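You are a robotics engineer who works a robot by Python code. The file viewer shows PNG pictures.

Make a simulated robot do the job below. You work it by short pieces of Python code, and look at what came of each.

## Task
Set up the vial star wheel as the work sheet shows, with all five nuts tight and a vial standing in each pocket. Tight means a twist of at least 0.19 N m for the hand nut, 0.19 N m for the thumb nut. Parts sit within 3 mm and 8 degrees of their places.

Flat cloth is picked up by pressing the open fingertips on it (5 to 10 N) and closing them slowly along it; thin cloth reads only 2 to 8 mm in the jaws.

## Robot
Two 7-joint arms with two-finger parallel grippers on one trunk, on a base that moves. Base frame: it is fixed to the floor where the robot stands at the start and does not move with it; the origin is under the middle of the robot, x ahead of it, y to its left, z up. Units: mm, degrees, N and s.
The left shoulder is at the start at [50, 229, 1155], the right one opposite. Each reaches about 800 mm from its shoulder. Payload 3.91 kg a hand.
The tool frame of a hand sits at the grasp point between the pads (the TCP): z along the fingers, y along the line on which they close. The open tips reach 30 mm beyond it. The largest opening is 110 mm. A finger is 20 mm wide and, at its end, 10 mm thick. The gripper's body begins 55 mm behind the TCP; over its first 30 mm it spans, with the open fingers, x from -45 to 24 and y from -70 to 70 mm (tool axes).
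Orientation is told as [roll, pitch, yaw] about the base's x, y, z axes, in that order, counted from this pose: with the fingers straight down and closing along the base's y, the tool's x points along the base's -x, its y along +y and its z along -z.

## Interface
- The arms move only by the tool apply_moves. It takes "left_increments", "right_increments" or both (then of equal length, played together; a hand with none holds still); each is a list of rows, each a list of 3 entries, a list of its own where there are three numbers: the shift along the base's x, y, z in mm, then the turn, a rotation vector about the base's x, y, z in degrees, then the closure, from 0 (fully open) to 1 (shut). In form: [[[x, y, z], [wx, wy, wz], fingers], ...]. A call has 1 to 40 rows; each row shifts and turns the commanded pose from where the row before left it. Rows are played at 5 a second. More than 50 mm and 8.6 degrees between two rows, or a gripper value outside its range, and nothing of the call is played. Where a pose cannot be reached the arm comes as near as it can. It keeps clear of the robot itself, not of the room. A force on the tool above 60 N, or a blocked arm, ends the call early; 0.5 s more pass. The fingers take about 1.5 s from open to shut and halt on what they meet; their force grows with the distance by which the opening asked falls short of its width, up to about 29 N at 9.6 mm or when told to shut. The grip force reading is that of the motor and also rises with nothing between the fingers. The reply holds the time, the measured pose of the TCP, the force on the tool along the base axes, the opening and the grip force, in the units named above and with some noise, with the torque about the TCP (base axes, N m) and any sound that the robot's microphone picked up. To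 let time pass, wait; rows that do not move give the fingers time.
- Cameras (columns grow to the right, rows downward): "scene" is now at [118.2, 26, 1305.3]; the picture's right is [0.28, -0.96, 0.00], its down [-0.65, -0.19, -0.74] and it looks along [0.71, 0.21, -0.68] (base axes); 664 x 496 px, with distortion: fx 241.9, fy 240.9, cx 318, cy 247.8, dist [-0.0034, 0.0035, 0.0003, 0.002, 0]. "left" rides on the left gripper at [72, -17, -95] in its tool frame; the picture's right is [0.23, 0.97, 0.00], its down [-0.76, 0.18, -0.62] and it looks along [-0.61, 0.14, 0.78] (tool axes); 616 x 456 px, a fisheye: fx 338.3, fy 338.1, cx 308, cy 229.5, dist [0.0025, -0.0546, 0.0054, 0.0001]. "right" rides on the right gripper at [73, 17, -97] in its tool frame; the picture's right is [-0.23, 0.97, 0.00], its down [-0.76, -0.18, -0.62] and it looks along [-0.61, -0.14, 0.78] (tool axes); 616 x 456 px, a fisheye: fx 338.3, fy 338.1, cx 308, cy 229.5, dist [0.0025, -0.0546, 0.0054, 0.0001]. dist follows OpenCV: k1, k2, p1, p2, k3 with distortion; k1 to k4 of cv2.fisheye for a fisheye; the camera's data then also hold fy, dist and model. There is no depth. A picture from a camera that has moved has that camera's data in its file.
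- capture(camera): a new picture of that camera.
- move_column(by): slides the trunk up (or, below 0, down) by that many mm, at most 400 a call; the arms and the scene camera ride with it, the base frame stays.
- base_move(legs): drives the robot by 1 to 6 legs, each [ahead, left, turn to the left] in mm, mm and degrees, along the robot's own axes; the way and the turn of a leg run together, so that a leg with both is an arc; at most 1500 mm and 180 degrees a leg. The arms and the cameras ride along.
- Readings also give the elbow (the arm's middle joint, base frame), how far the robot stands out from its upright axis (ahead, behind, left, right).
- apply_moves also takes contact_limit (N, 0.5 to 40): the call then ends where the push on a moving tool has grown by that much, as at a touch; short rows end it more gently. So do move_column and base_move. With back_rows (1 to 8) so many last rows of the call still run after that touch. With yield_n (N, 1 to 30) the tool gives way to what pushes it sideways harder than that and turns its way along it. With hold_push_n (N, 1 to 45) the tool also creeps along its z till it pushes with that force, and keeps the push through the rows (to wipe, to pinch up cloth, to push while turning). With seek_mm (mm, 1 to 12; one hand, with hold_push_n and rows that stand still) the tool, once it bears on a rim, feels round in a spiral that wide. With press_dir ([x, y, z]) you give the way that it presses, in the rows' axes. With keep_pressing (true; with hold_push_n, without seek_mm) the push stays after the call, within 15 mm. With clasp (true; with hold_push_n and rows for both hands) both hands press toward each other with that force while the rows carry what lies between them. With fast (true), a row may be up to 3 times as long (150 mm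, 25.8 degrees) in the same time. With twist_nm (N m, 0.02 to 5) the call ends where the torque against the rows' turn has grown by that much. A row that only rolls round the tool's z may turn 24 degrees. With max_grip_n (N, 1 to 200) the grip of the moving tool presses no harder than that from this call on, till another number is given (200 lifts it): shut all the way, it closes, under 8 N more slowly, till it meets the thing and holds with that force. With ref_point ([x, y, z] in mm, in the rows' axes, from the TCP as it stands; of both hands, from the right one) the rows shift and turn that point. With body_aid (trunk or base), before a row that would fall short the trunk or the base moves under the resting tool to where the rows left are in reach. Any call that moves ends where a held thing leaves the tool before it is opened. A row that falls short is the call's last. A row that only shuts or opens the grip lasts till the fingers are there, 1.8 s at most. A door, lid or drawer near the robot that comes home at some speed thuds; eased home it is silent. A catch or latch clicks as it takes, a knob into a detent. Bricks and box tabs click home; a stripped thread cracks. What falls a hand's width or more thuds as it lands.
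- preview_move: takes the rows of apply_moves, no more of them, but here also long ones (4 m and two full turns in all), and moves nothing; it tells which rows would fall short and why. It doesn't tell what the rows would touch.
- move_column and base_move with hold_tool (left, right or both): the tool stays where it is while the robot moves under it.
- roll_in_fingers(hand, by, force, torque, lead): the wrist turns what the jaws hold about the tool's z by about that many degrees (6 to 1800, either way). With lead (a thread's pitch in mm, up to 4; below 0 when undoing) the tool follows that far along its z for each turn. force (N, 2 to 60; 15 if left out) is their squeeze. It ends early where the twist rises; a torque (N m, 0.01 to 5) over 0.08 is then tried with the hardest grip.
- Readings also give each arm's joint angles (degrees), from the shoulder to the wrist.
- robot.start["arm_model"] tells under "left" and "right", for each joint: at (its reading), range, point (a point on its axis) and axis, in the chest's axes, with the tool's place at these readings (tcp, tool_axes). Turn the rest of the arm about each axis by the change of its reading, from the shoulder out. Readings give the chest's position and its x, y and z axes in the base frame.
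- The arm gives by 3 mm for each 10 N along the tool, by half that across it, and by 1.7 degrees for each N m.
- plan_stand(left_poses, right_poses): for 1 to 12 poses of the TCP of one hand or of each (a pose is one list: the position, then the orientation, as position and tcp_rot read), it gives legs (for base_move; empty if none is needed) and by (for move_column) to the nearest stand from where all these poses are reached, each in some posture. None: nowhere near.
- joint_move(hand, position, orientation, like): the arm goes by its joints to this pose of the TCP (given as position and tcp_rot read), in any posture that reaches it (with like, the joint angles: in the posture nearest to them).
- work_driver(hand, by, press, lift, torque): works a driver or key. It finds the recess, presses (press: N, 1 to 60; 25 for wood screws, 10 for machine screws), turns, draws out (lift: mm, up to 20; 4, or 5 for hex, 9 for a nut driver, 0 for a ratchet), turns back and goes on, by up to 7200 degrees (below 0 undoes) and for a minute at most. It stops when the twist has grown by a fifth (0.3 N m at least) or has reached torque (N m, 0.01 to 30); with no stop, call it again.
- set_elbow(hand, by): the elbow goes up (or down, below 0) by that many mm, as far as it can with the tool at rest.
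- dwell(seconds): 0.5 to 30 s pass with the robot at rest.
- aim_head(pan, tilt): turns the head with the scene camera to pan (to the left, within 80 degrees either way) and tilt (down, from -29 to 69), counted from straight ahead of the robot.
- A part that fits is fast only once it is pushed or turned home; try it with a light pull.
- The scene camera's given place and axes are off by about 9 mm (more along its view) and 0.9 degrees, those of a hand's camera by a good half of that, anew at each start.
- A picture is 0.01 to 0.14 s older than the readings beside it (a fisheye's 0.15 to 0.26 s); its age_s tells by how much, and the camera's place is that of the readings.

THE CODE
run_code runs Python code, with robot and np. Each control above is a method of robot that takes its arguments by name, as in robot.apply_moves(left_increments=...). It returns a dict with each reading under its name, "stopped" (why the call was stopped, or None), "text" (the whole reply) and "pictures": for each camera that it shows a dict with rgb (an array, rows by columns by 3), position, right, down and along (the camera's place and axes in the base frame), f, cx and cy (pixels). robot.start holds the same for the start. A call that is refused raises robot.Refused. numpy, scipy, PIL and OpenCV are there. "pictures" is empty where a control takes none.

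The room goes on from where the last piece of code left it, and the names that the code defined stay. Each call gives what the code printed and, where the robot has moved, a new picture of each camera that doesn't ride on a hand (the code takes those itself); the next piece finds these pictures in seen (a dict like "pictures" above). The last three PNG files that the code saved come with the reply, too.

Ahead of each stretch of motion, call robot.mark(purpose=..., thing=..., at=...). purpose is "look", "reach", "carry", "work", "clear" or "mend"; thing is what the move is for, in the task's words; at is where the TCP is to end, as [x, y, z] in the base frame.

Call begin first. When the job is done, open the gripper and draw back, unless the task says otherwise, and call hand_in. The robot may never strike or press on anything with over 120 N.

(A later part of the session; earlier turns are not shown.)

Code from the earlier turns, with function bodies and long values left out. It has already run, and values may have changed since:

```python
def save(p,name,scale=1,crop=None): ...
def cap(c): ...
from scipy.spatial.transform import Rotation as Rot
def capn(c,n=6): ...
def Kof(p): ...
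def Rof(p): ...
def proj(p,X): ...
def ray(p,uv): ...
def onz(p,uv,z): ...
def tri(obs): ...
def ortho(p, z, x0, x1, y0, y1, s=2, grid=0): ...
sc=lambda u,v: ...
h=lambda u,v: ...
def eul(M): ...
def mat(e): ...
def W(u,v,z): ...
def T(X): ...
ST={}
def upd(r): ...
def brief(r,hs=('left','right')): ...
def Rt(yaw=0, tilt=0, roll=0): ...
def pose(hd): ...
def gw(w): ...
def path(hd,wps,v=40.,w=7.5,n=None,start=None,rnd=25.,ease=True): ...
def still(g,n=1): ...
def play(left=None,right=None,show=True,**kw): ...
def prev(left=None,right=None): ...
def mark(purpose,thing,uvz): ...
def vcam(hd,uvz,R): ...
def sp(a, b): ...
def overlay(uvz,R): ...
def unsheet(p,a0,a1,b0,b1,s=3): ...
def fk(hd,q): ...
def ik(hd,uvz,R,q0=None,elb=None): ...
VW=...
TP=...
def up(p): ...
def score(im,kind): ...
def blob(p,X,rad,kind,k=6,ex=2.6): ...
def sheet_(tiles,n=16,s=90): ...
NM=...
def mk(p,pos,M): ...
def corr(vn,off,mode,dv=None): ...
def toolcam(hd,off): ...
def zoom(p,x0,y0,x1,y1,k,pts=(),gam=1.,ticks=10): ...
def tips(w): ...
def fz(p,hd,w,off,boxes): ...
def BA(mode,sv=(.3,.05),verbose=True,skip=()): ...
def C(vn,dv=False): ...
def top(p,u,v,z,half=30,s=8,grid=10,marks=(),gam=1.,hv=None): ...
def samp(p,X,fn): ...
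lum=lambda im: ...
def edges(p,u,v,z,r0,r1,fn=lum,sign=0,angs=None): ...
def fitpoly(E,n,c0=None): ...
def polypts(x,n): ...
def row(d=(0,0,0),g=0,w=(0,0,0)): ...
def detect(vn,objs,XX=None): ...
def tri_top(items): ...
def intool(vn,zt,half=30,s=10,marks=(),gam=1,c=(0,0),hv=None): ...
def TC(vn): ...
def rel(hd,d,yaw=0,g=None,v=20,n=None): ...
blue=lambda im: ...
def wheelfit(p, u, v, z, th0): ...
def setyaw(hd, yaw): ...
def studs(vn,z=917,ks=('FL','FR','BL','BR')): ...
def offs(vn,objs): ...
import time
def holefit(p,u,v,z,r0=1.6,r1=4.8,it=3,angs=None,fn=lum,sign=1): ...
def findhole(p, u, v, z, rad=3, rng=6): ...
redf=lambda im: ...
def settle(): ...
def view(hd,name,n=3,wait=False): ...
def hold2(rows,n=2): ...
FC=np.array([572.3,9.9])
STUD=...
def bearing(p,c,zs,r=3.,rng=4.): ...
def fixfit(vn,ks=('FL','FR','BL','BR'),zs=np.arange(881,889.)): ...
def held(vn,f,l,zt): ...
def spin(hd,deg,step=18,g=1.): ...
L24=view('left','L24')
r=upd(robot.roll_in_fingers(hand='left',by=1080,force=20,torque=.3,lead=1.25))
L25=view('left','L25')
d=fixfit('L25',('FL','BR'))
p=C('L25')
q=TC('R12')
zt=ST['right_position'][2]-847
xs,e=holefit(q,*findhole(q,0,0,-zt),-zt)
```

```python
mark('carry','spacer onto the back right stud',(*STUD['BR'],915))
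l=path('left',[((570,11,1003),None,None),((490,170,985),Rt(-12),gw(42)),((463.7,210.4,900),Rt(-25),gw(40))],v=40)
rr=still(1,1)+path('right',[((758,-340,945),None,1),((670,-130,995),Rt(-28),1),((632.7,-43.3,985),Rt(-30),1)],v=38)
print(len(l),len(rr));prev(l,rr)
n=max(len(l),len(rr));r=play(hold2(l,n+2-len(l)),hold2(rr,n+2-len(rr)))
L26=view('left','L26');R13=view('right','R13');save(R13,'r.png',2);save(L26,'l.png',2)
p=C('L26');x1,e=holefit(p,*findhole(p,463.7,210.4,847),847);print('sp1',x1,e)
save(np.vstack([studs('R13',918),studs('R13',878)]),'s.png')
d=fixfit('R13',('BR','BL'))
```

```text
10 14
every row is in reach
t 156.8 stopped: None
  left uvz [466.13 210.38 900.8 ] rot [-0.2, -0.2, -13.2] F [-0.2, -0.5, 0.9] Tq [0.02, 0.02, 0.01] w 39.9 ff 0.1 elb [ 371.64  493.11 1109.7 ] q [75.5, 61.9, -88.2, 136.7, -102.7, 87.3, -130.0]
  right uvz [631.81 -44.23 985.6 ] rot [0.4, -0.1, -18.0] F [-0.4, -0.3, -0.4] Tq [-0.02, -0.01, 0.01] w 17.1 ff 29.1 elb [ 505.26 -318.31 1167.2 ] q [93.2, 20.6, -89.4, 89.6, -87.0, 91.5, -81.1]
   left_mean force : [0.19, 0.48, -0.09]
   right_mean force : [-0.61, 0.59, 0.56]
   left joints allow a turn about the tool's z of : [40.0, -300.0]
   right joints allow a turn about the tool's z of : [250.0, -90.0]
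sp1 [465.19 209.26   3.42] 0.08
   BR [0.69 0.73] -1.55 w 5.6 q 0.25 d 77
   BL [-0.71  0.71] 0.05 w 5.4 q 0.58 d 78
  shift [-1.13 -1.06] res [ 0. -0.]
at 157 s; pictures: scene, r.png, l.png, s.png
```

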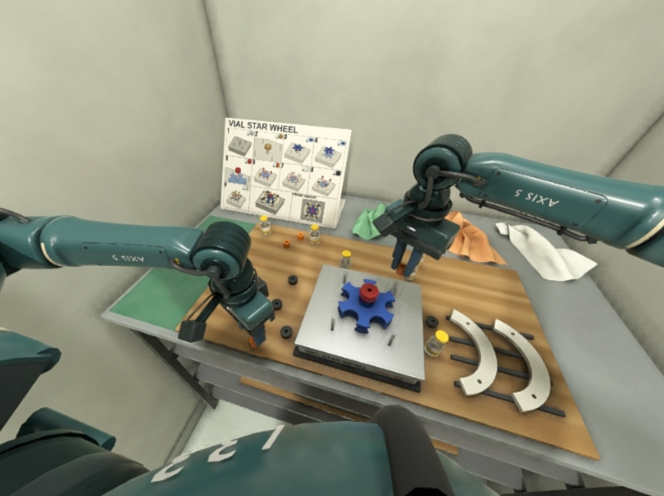

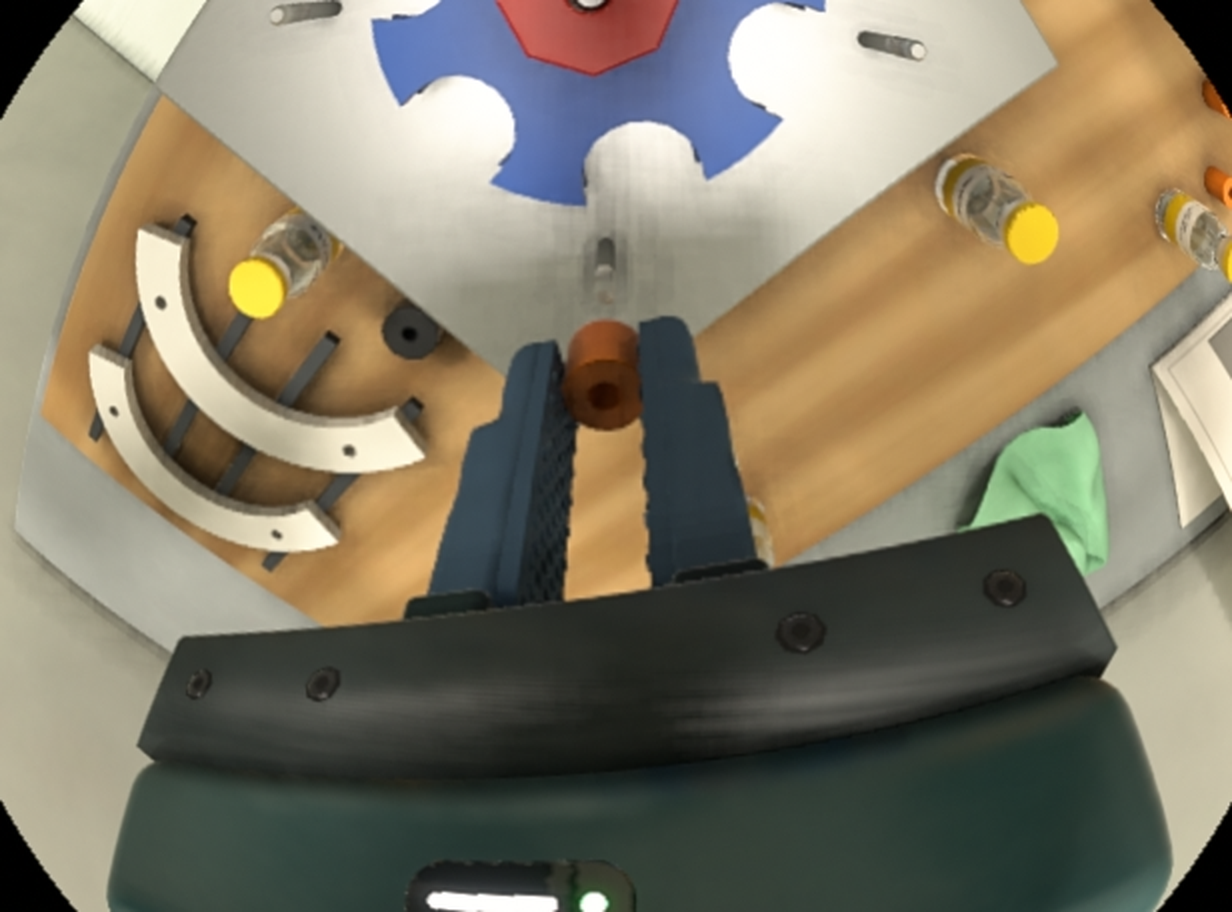

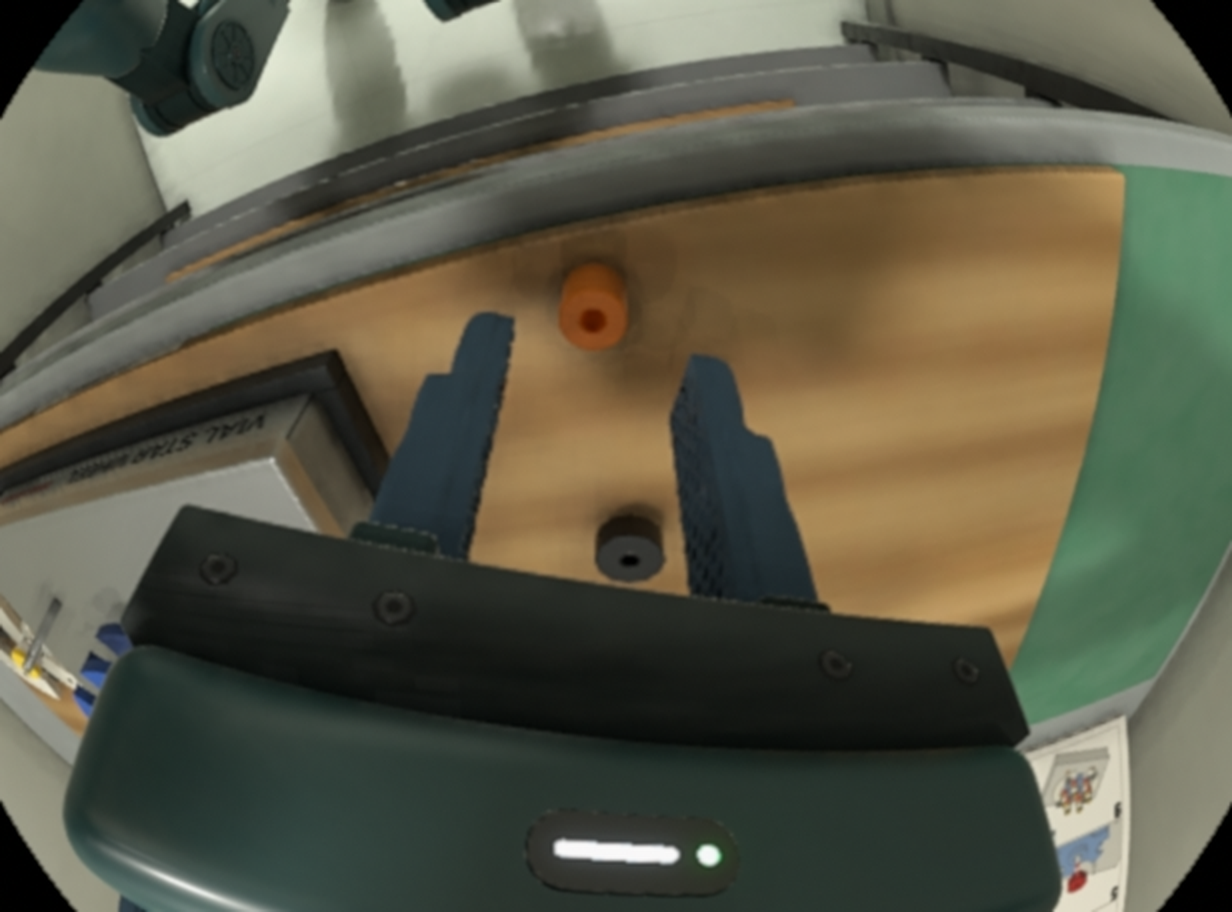

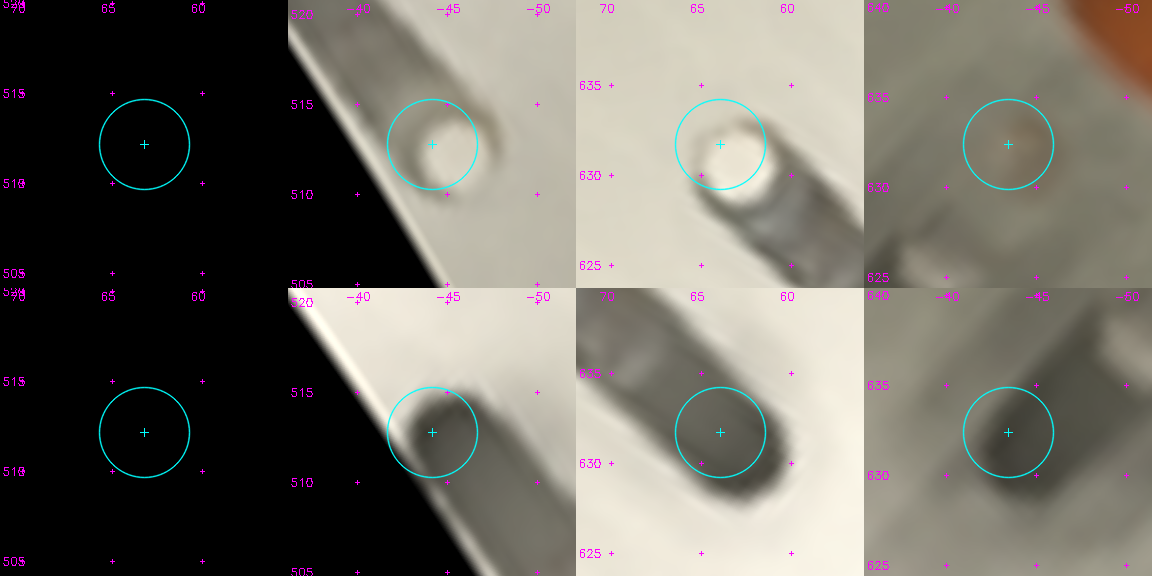

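```python
def both(l=None,rr=None,extra=2,**kw):
    n=max(len(l or []),len(rr or []))+extra
    return play(hold2(l,n-len(l)) if l else None,hold2(rr,n-len(rr)) if rr else None,**kw)
def aim(hd,vn,tgt,it,z,v=12,g=1):
    c=np.array(tgt)-held(vn,*it)[:2];P=T(pose(hd)[0]);print('  correction',c)
    return path(hd,[((P[0]+c[0],P[1]+c[1],(P[2]+z)/2),None,g),((P[0]+c[0],P[1]+c[1],z),None,g)],v=v,rnd=3)
IT={'right':(-.37,-.3,36.6)}
rr=aim('right','R13',np.array(STUD['BR'])+d,IT['right'],958)
l=path('left',[((465.2,209.3,866),Rt(-25),gw(32))],v=12)
r=both(l,rr)
L27=view('left','L27');R14=view('right','R14')
p=C('L27');x1,e=holefit(p,*findhole(p,465,209.5,847),847);print('sp1',x1,e)
d=fixfit('R14',('BR','BL'));print(np.array(STUD['BR'])+d,held('R14',*IT['right']))
save(np.vstack([studs('R14',918),studs('R14',878)]),'s.png')
```

```text
correction [-0.23 -0.38]
t 158.2 stopped: None
  left uvz [463.98 207.98 863.7 ] rot [0.3, 0.3, -13.1] F [-0.8, 0.0, 0.6] Tq [0.02, -0.02, 0.01] w 31.8 ff 0.0 elb [ 371.93  492.02 1095.3 ] q [70.9, 60.3, -91.4, 134.5, -109.2, 84.3, -129.7]
  right uvz [632.56 -44.08 958.2 ] rot [0.3, -0.1, -18.0] F [-0.2, -0.2, -0.4] Tq [0.0, 0.01, 0.03] w 17.1 ff 28.8 elb [ 506.94 -317.64 1151.  ] q [90.7, 20.7, -91.0, 89.9, -89.4, 89.0, -81.1]
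   left_mean force : [0.21, -0.27, -0.34]
   right_mean force : [-0.02, -0.45, 0.25]
   left joints allow a turn about the tool's z of : [40.0, -310.0]
   right joints allow a turn about the tool's z of : [250.0, -90.0]
sp1 [463.45 209.     3.36] 0.09
   BR [0.69 0.72] -1.12 w 5.7 q 0.19 d 76
   BL [-0.71  0.7 ] 0.15 w 5.5 q 0.64 d 77
  shift [-0.9  -0.69] res [ 0. -0.]
[631.53 -44.13] [632.24 -44.02 921.6 ]
at 158 s; pictures: scene, s.png
```

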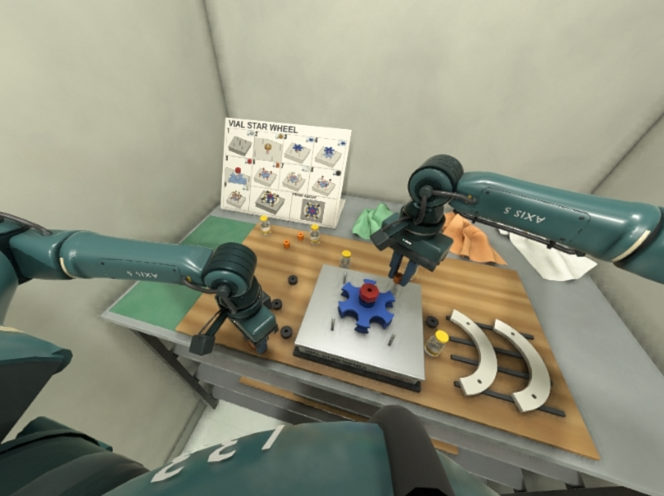

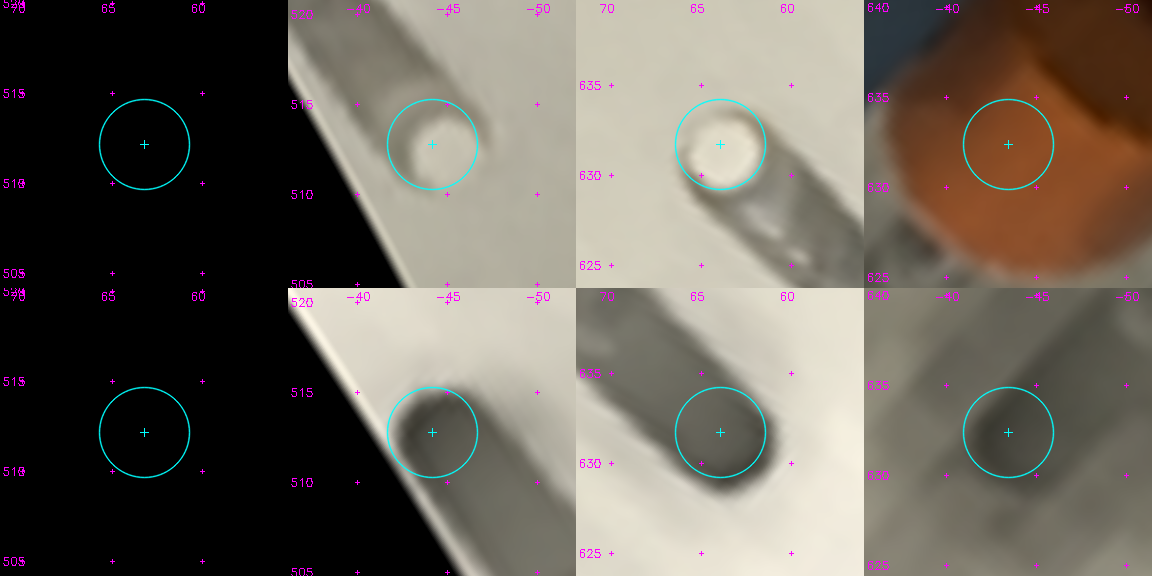

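```python
def push(hd,c,depth,lim=6,g=1,slow=8):
    rows=[row((c[0],c[1],-1),g)];left=depth-1
    while left>.01:
        s=min(left,2.5 if depth-left<slow else 5);rows.append(row((0,0,-s),g));left-=s
    return play(**{hd:rows},contact_limit=lim)
r=push('right',(-.6,-.1),47)
```

```text
t 161.3 stopped: stopped in row 12 (right hand): the force on the tool changed by as much as was asked; the commanded pose now lies on the row's line, as far along as the tool got
  right uvz [631.31 -43.71 916.9 ] rot [0.4, -0.1, -18.0] F [0.3, 0.1, 1.1] Tq [-0.05, 0.01, 0.03] w 17.1 ff 29.0 elb [ 506.88 -317.42 1129.3 ] q [86.8, 20.6, -93.3, 89.6, -93.1, 85.3, -81.0]
   right joints allow a turn about the tool's z of : [250.0, -90.0]
   stopped in row 12 (right hand) : the force on the tool changed by as much as was asked; the commanded pose now lies on the row's line, as far along as the tool got
at 161 s; pictures: scene
```

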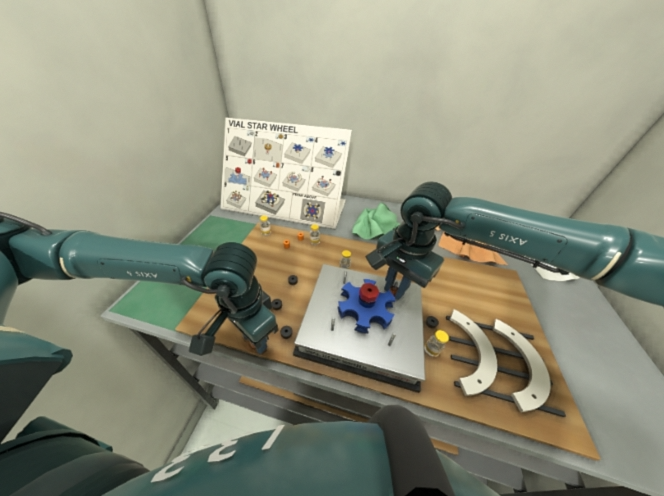

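```python
save(np.hstack([top(C('R2',1),590,-255,842,115,3,20),top(C('R13'),590,-255,842,115,3,20)]),'s.png')
H={}
for nm,c in dict(a1=(515,-210),a2=(632,-210),b1=(515,-300),b2=(632,-300)).items():
    obs=[]
    for vn in('R2','R13','R8','L21'):
        p=C(vn,1)
        try:
            cc=findhole(p,*c,842,3,12);x,e=holefit(p,*cc,842,1.5,5.5);print(nm,vn,x,e)
            if e<.2 and 2.5<x[2]<4: obs.append((p,proj(p,W(x[0],x[1],842))[0]))
        except Exception as ex: pass
    if len(obs)>1: X,e=tri(obs);print('  ->',T(X),e)
```

```text
a1 R2 [ 509.62 -209.57    3.25] 0.21
a1 R13 [ 508.47 -210.98    3.36] 0.12
a1 R8 [ 509.64 -210.74    3.49] 0.11
a1 L21 [ 514.79 -210.45    3.79] 0.67
  -> [ 509.41 -208.03  844.87] [[0.2, -0.2], [-0.3, 0.1]]
a2 R2 [ 628.91 -208.67    3.28] 0.23
a2 R13 [ 627.41 -210.5     3.17] 0.24
a2 R8 [ 629.23 -209.98    3.2 ] 0.13
a2 L21 [ 625.74 -210.42    3.03] 0.25
b1 R2 [ 510.19 -294.88    3.05] 0.24
b1 R13 [ 509.14 -295.87    3.15] 0.31
b1 R8 [ 504.24 -304.26    2.04] 0.23
b1 L21 [ 507.22 -295.57    2.6 ] 0.29
b2 R2 [ 629.71 -294.33    2.94] 0.25
b2 R13 [ 628.34 -295.59    3.08] 0.31
b2 R8 [ 629.97 -295.24    3.29] 0.22
b2 L21 [ 626.75 -295.34    2.96] 0.25
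at 161 s; pictures: s.png
```

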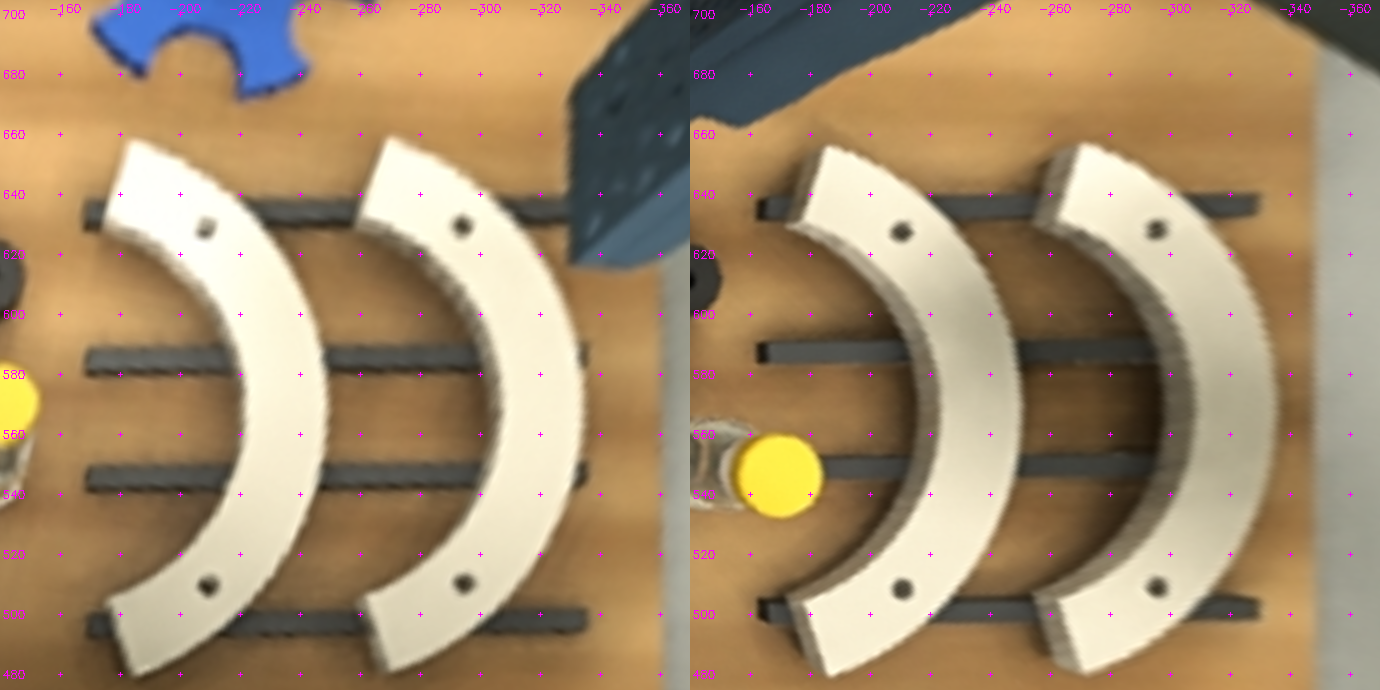

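```python
mark('clear','spacer on the back right stud',(631,-44,965))
r=play(left=[row((-.4,.7,.8),1)],right=still(gw(30)),show=False)
r=both(still(1.),still(gw(30)),extra=1)
def spintool(hd,vn,ztop=847,zbot=829):
    q=TC(vn);z=TP[vn][0][2];zt=z-ztop
    xs,e=holefit(q,*findhole(q,0,0,-zt),-zt);print('  in tool',xs,e,zt);return (xs[0],xs[1],z-zbot)
L28=view('left','L28');IT['left']=spintool('left','L28')
assert 14<ST['left_width']<19 and ST['left_finger_force']>20
mark('carry','spacer onto the front left stud',(*STUD['FL'],915))
rr=path('right',[((631.3,-43.7,968),None,None),((580,-200,965),Rt(-5),gw(46)),((569.3,-235.3,903),Rt(.3),gw(48))],v=40)
l=path('left',[((465,207,945),None,1),((497,110,988),Rt(-28),1),((512.2,63,982),Rt(-30),1)],v=36)
r=both(l,rr)
L29=view('left','L29');R15=view('right','R15');save(R15,'r.png',2);save(L29,'l.png',2)
save(np.vstack([studs('L29',918),studs('L29',878)]),'s.png')
d=fixfit('L29',('FL','BL','FR'))
```

```text
t 162.6 stopped: None
  left uvz [464.44 210.64 867.1 ] rot [0.3, 0.3, -13.1] F [0.4, 0.6, -0.4] Tq [0.01, 0.0, 0.01] w 16.3 ff 29.0 elb [ 371.65  490.24 1094.5 ] q [71.1, 60.6, -91.2, 134.7, -109.0, 84.4, -129.8]
  right uvz [631.72 -43.7  916.8 ] rot [0.1, -0.3, -17.9] F [-0.3, 0.0, -0.2] Tq [0.0, 0.03, 0.02] w 29.4 ff 0.0 elb [ 504.76 -315.85 1133.6 ] q [86.8, 20.4, -93.4, 89.4, -93.1, 85.4, -81.0]
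   left_mean force : [0.49, 0.14, 0.1]
   right_mean force : [0.15, -0.17, -0.17]
   left joints allow a turn about the tool's z of : [40.0, -310.0]
   right joints allow a turn about the tool's z of : [250.0, -90.0]
  in tool [1.37 0.76 3.31] 0.29 20.100000000000023
t 165.0 stopped: None
  left uvz [510.92  61.83 981.  ] rot [-0.1, 0.0, -17.9] F [-0.1, -0.4, -0.4] Tq [-0.01, 0.0, -0.01] w 16.3 ff 29.1 elb [ 491.55  358.84 1137.6 ] q [86.7, 28.2, -82.3, 118.5, -89.6, 96.7, -119.6]
  right uvz [ 568.48 -234.93  901.9 ] rot [-0.1, 0.3, 12.4] F [-0.3, -0.5, 0.1] Tq [-0.02, 0.01, 0.0] w 47.8 ff 0.1 elb [ 391.88 -474.14 1131.4 ] q [84.4, 56.9, -94.2, 114.0, -96.2, 83.4, -122.9]
   left_mean force : [0.57, 0.2, -0.21]
   right_mean force : [0.3, -0.18, -0.29]
   left joints allow a turn about the tool's z of : [50.0, -290.0]
   right joints allow a turn about the tool's z of : [290.0, -50.0]
   FL [0.32 0.95] -1.2 w 5.6 q 0.21 d 82
   BL [0.13 0.99] -2.65 w 6.2 q 0.01 d 199
   FR [0.86 0.51] -0.62 w 5.1 q 0.34 d 155
  shift [ 0.02 -1.27] res [0. 0.]
at 165 s; pictures: scene, r.png, l.png, s.png
```

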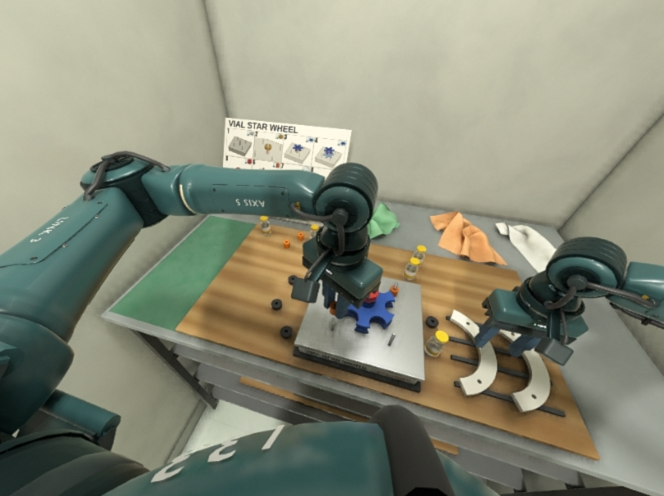

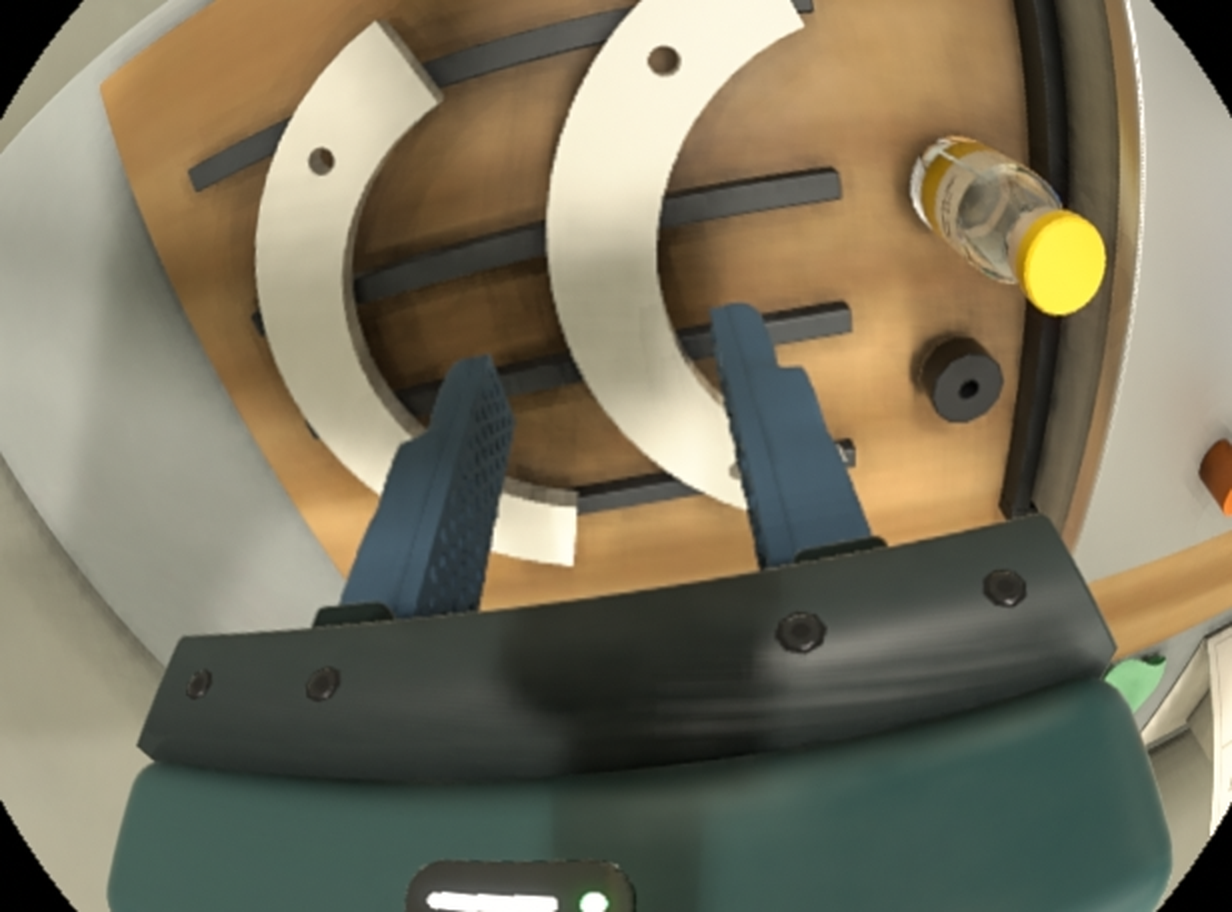

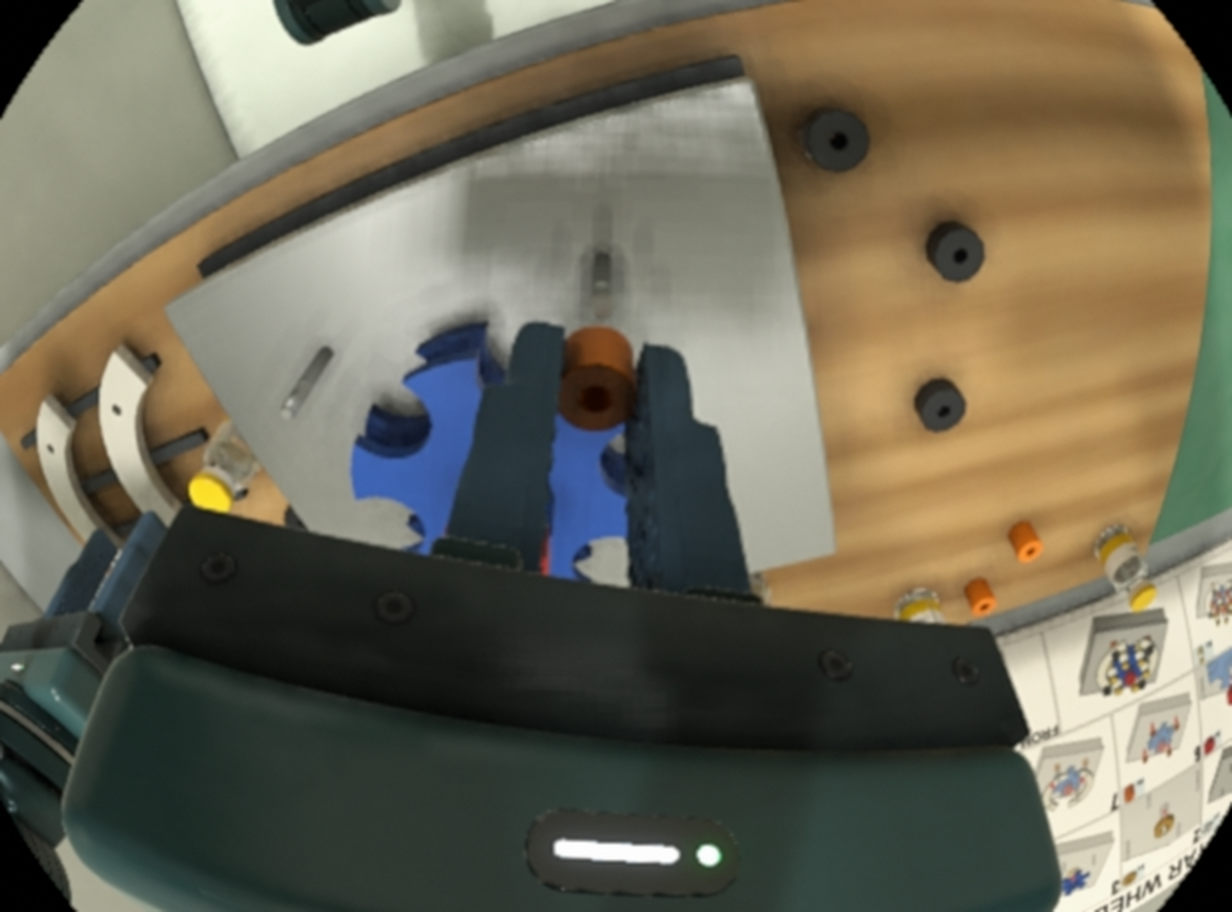

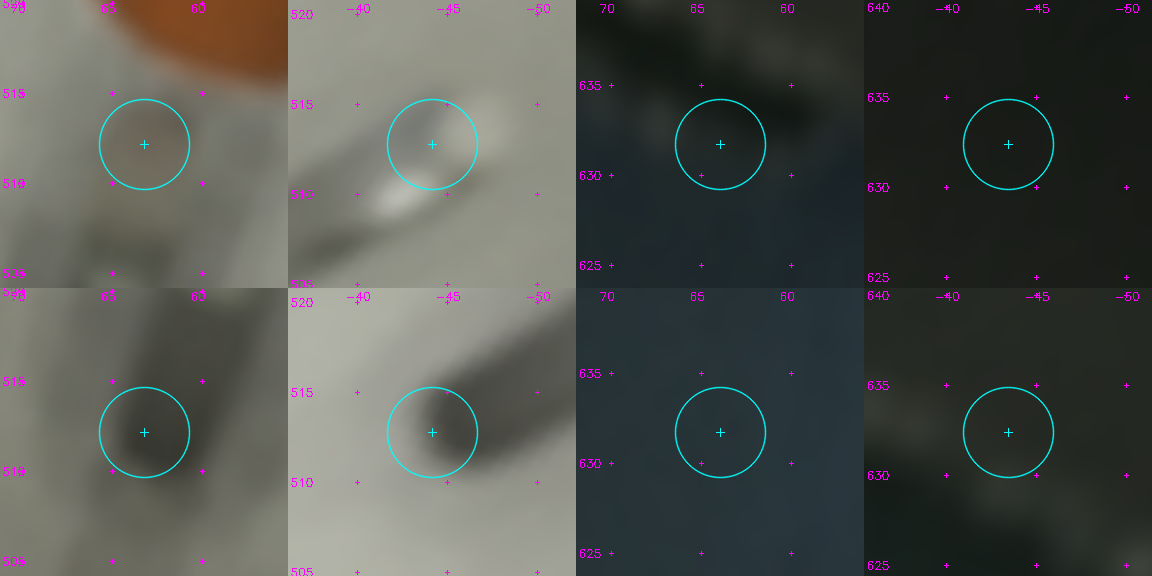

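```python
import io,contextlib
def quiet(f,*a,**k):
    with contextlib.redirect_stdout(io.StringIO()): return f(*a,**k)
def camtcp(vn):
    hd,p=VW[vn];R=Rof(p)@NM[hd][1].T;return p['position']-R@NM[hd][0],R
for vn,ks in (('L14',('FL','FR')),('L15',('FL','FR')),('L16',('FL','FR')),('L21',('FL','BR')),('L22',('FL','BR')),('L23',('FR','BL')),('L24',('FR','BL')),('L25',('FL','BR')),('L29',('FL','FR')),('R7',('FL','FR')),('R8',('FL','FR')),('R9',('FL','FR')),('R13',('BR','BL')),('R14',('BR','BL'))):
    a_=quiet(fixfit,vn,ks);keep=TP[vn];TP[vn]=camtcp(vn);b_=quiet(fixfit,vn,ks);dz=TP[vn][0][2]-keep[0][2];TP[vn]=keep
    print(vn,'reading',a_,'camera',b_,'dz',round(dz,1))
for vn in('L26','L27','L28','R11','R12','L18','L19'): print(vn,T(TP[vn][0]),T(camtcp(vn)[0]))
```

```text
L14 reading [-0.11  0.61] camera [1.28 1.51] dz -0.4
L15 reading [0.51 0.61] camera [1.28 2.04] dz -0.3
L16 reading [-1.68  1.16] camera [1.19 0.3 ] dz 0.5
L21 reading [-2.47 -0.4 ] camera [-2.99 -1.46] dz 0.6
L22 reading [-1.93  0.08] camera [-2.79 -1.74] dz 0.4
L23 reading [-0.38 -0.75] camera [ 0.94 -1.2 ] dz -1.0
L24 reading [ 0.34 -0.45] camera [0.42 0.13] dz -1.2
L25 reading [-1.43  1.33] camera [0.76 1.04] dz -0.3
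L29 reading [ 0.02 -1.27] camera [ 0.36 -0.02] dz 0.3
R7 reading [0.09 0.48] camera [0.31 0.01] dz -1.2
R8 reading [0.02 0.38] camera [0.21 0.2 ] dz -1.3
R9 reading [-1.04 -0.51] camera [-0.03 -0.08] dz -0.5
R13 reading [-1.13 -1.06] camera [-0.8  -0.16] dz 0.6
R14 reading [-0.9  -0.69] camera [-0.43 -0.91] dz -0.8
L26 [466.13 210.38 900.8 ] [467.33 209.91 900.6 ]
L27 [463.98 207.98 863.7 ] [465.18 208.95 864.68]
L28 [464.44 210.64 867.1 ] [464.81 210.12 866.76]
R11 [ 761.33 -346.36  867.  ] [ 762.34 -345.86  866.5 ]
R12 [ 762.23 -346.45  865.6 ] [ 763.39 -346.47  867.02]
L18 [695.63 353.19 867.5 ] [697.18 353.83 867.27]
L19 [695.49 353.01 867.5 ] [697.58 354.04 867.37]
at 165 s; pictures: none, as the robot has not moved
```

```python
def view(hd,name,n=3,wait=False):
    if wait: settle()
    p=capn(hd,n);VW[name]=(hd,p)
    if hd!='scene':
        P,R=pose(hd);TP[name]=(P,R);P2,R2=camtcp(name);P=P.copy();P[2]=(P[2]+P2[2]+.2)/2
        TP[name]=(P,Rot.from_matrix([R,R2]).mean().as_matrix());p['width']=ST[hd+'_width']
    return p
red_=lambda im:np.log(im[...,0]+10)
q=TC('L29');zt=19.4
xs,e=holefit(q,*findhole(q,0,0,-zt),-zt,fn=red_);print(xs,e)
IT['left']=(xs[0],xs[1],zt+18)
p=C('R15')
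def railfit(p,cu,cv,z,a0,angs=np.arange(-60,61,2.)):
    E,g=edges(p,cu,cv,z,89,98,sign=-1,angs=a0+angs);E2,g2=edges(p,cu,cv,z,61,71,sign=1,angs=a0+angs);return E,g,E2,g2
xh,e=holefit(p,*findhole(p,509.5,-209.5,843,3.3,5),843,2,5.5);print('hole',xh,e)
E,g,E2,g2=railfit(p,569,-155.5,843,-90,np.arange(-60,30,2.));print(fitpoly(E,0,(569,-155.5)),fitpoly(E2,0,(569,-155.5)))
save(np.hstack([intool('L29',zt,20,15,marks=[xs,(xs[0],xs[1],9)],gam=.6),top(p,569,-225,843,75,4,10,hv=50,marks=[xh,(569,-155.5,66),(569,-155.5,93.5)])]),'s.png')
```

```text
[1.05 0.71 3.15] 0.25
hole [ 508.14 -208.75    3.61] 0.06
(array([ 567.66, -154.7 ,   93.41,    0.  ]), np.float64(0.09021744678241816)) (array([ 567.5 , -154.19,   66.81,    0.  ]), np.float64(0.12768072290808163))
at 165 s; pictures: s.png
```

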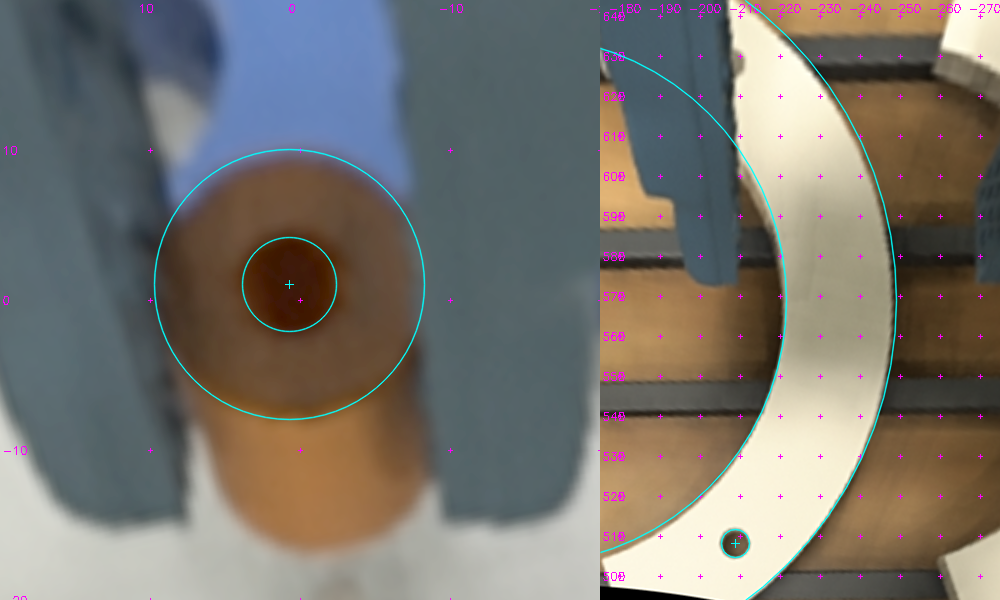

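```python
IT['left']=(1.1,.5,37.4)
l=aim('left','L29',np.array(STUD['FL'])+d,IT['left'],958.5)
rr=path('right',[((567.9,-234.8,865.3),Rt(.3),gw(40))],v=12)
r=both(l,rr)
L30=view('left','L30');R16=view('right','R16')
d=fixfit('L30',('FL','FR'));c=np.array(STUD['FL'])+d-held('L30',*IT['left'])[:2];print('corr',c)
p=C('R16');xh,e=holefit(p,*findhole(p,508.5,-209,843,3.3,5),843,2,5.5);print('hole',xh,e)
E,g,E2,g2=railfit(p,568,-155,843,-90,np.arange(-55,-15,1.));print(fitpoly(E,0,(568,-155)))
save(np.vstack([studs('L30',918),studs('L30',878)]),'s.png');save(R16,'r.png',2)
```

```text
correction [0.11 0.31]
t 166.7 stopped: None
  left uvz [511.39  62.13 958.6 ] rot [-0.1, 0.0, -17.8] F [-0.6, 0.7, 0.6] Tq [0.0, -0.02, 0.03] w 16.3 ff 29.3 elb [ 490.58  361.5  1126.9 ] q [84.4, 28.4, -84.4, 118.5, -92.8, 94.9, -119.9]
  right uvz [ 568.14 -235.57  865.9 ] rot [0.1, -0.2, 12.3] F [-0.1, 0.7, -0.8] Tq [0.0, 0.0, -0.02] w 39.7 ff 0.0 elb [ 396.81 -474.06 1114.6 ] q [80.3, 56.3, -96.0, 112.7, -100.6, 79.0, -122.7]
   left_mean force : [-0.23, -0.13, 0.06]
   right_mean force : [-0.04, -0.08, -0.13]
   left joints allow a turn about the tool's z of : [50.0, -290.0]
   right joints allow a turn about the tool's z of : [290.0, -50.0]
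   FL [0.32 0.95] -1.05 w 5.3 q 0.16 d 81
   FR [0.86 0.5 ] -0.6 w 5.3 q 0.33 d 154
  shift [-0.06 -1.09] res [0. 0.]
corr [-0.43  0.17]
hole [ 508.37 -209.21    3.7 ] 0.05
(array([ 566.73, -156.41,   91.83,    0.  ]), np.float64(0.05952537802087221))
at 167 s; pictures: scene, s.png, r.png
```

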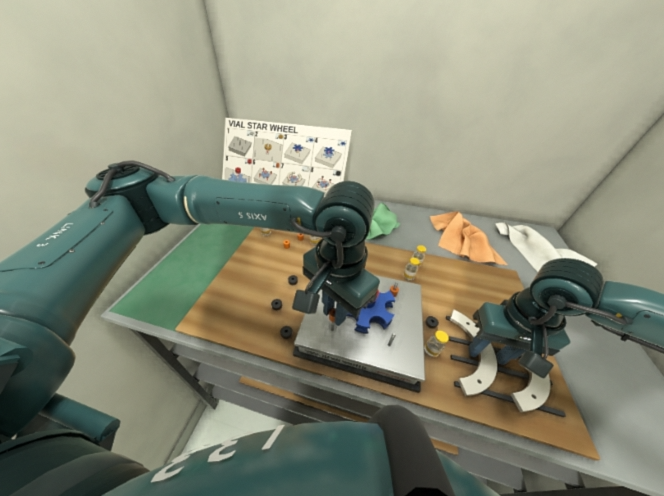

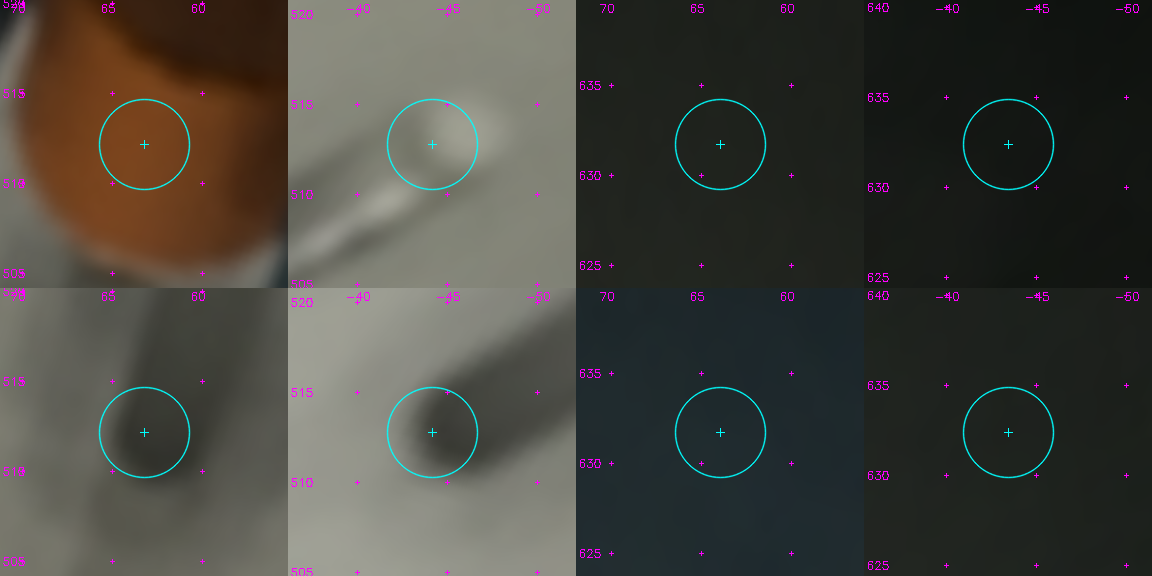

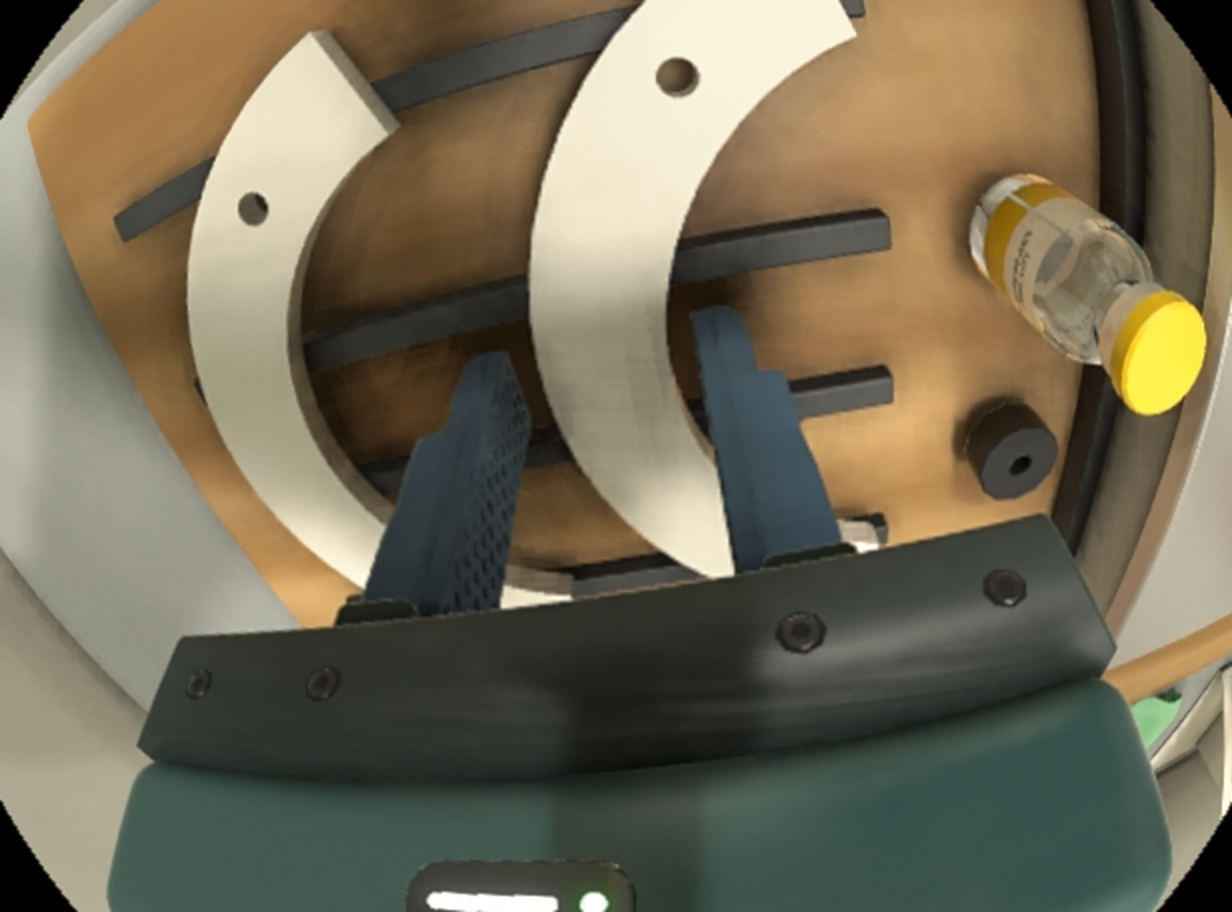

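```python
r=push('left',c,47)
```

```text
t 169.9 stopped: stopped in row 12 (left hand): the force on the tool changed by as much as was asked; the commanded pose now lies on the row's line, as far along as the tool got
  left uvz [511.27  61.55 916.  ] rot [-0.1, 0.0, -17.8] F [0.3, 0.2, 0.7] Tq [0.06, 0.02, -0.01] w 16.3 ff 29.1 elb [ 489.61  360.28 1101.6 ] q [80.1, 28.5, -88.3, 117.9, -99.0, 91.3, -120.6]
   left joints allow a turn about the tool's z of : [50.0, -300.0]
   stopped in row 12 (left hand) : the force on the tool changed by as much as was asked; the commanded pose now lies on the row's line, as far along as the tool got
at 170 s; pictures: scene
```

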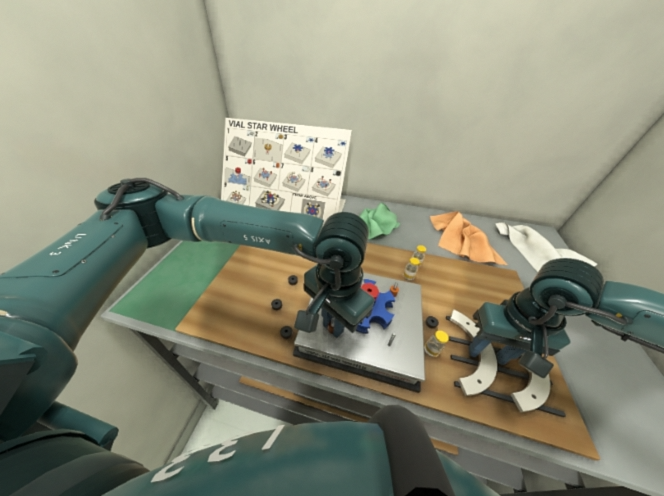

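```python
mark('clear','spacer on the front left stud',(511,62,970))
r=play(left=still(gw(30)),right=still(1.),show=False)
mark('reach','third spacer',(757.7,256.4,866))
l=path('left',[((511.3,62,975),None,None),((700,225,975),Rt(18),gw(38)),((757.7,256.4,900),Rt(30),gw(38))],v=42)
prev(l)
r=both(l,still(1.))
L31=view('left','L31');save(L31,'l.png',2);p=C('L31')
x1,e=holefit(p,*findhole(p,757.7,256.4,847),847,fn=red_);print('sp2',x1,e)
x3,e=holefit(p,*findhole(p,801.5,228.7,847),847,fn=red_);print('sp3',x3,e)
R17=view('right','R17');save(R17,'r.png',2)
```

```text
every row is in reach
t 173.5 stopped: None
  left uvz [758.27 256.86 898.7 ] rot [-0.2, -0.1, 41.8] F [0.1, 0.3, 0.3] Tq [0.03, -0.01, -0.03] w 37.5 ff 0.1 elb [ 479.68  376.6  1105.8 ] q [80.4, 31.4, -83.2, 58.7, -97.8, 87.1, -123.1]
  right uvz [ 568.12 -235.67  866.1 ] rot [0.1, -0.2, 12.3] F [0.8, 0.3, 0.6] Tq [-0.02, 0.01, 0.06] w 26.3 ff 28.4 elb [ 396.81 -474.06 1114.6 ] q [80.3, 56.3, -96.0, 112.7, -100.6, 79.0, -122.7]
   left_mean force : [0.25, 0.19, -0.47]
   right_mean force : [-0.04, 0.41, 0.36]
   left joints allow a turn about the tool's z of : [40.0, -300.0]
   right joints allow a turn about the tool's z of : [300.0, -50.0]
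sp2 [758.53 257.41   3.21] 0.04
sp3 [803.17 229.65   3.11] 0.06
at 174 s; pictures: scene, l.png, r.png
```

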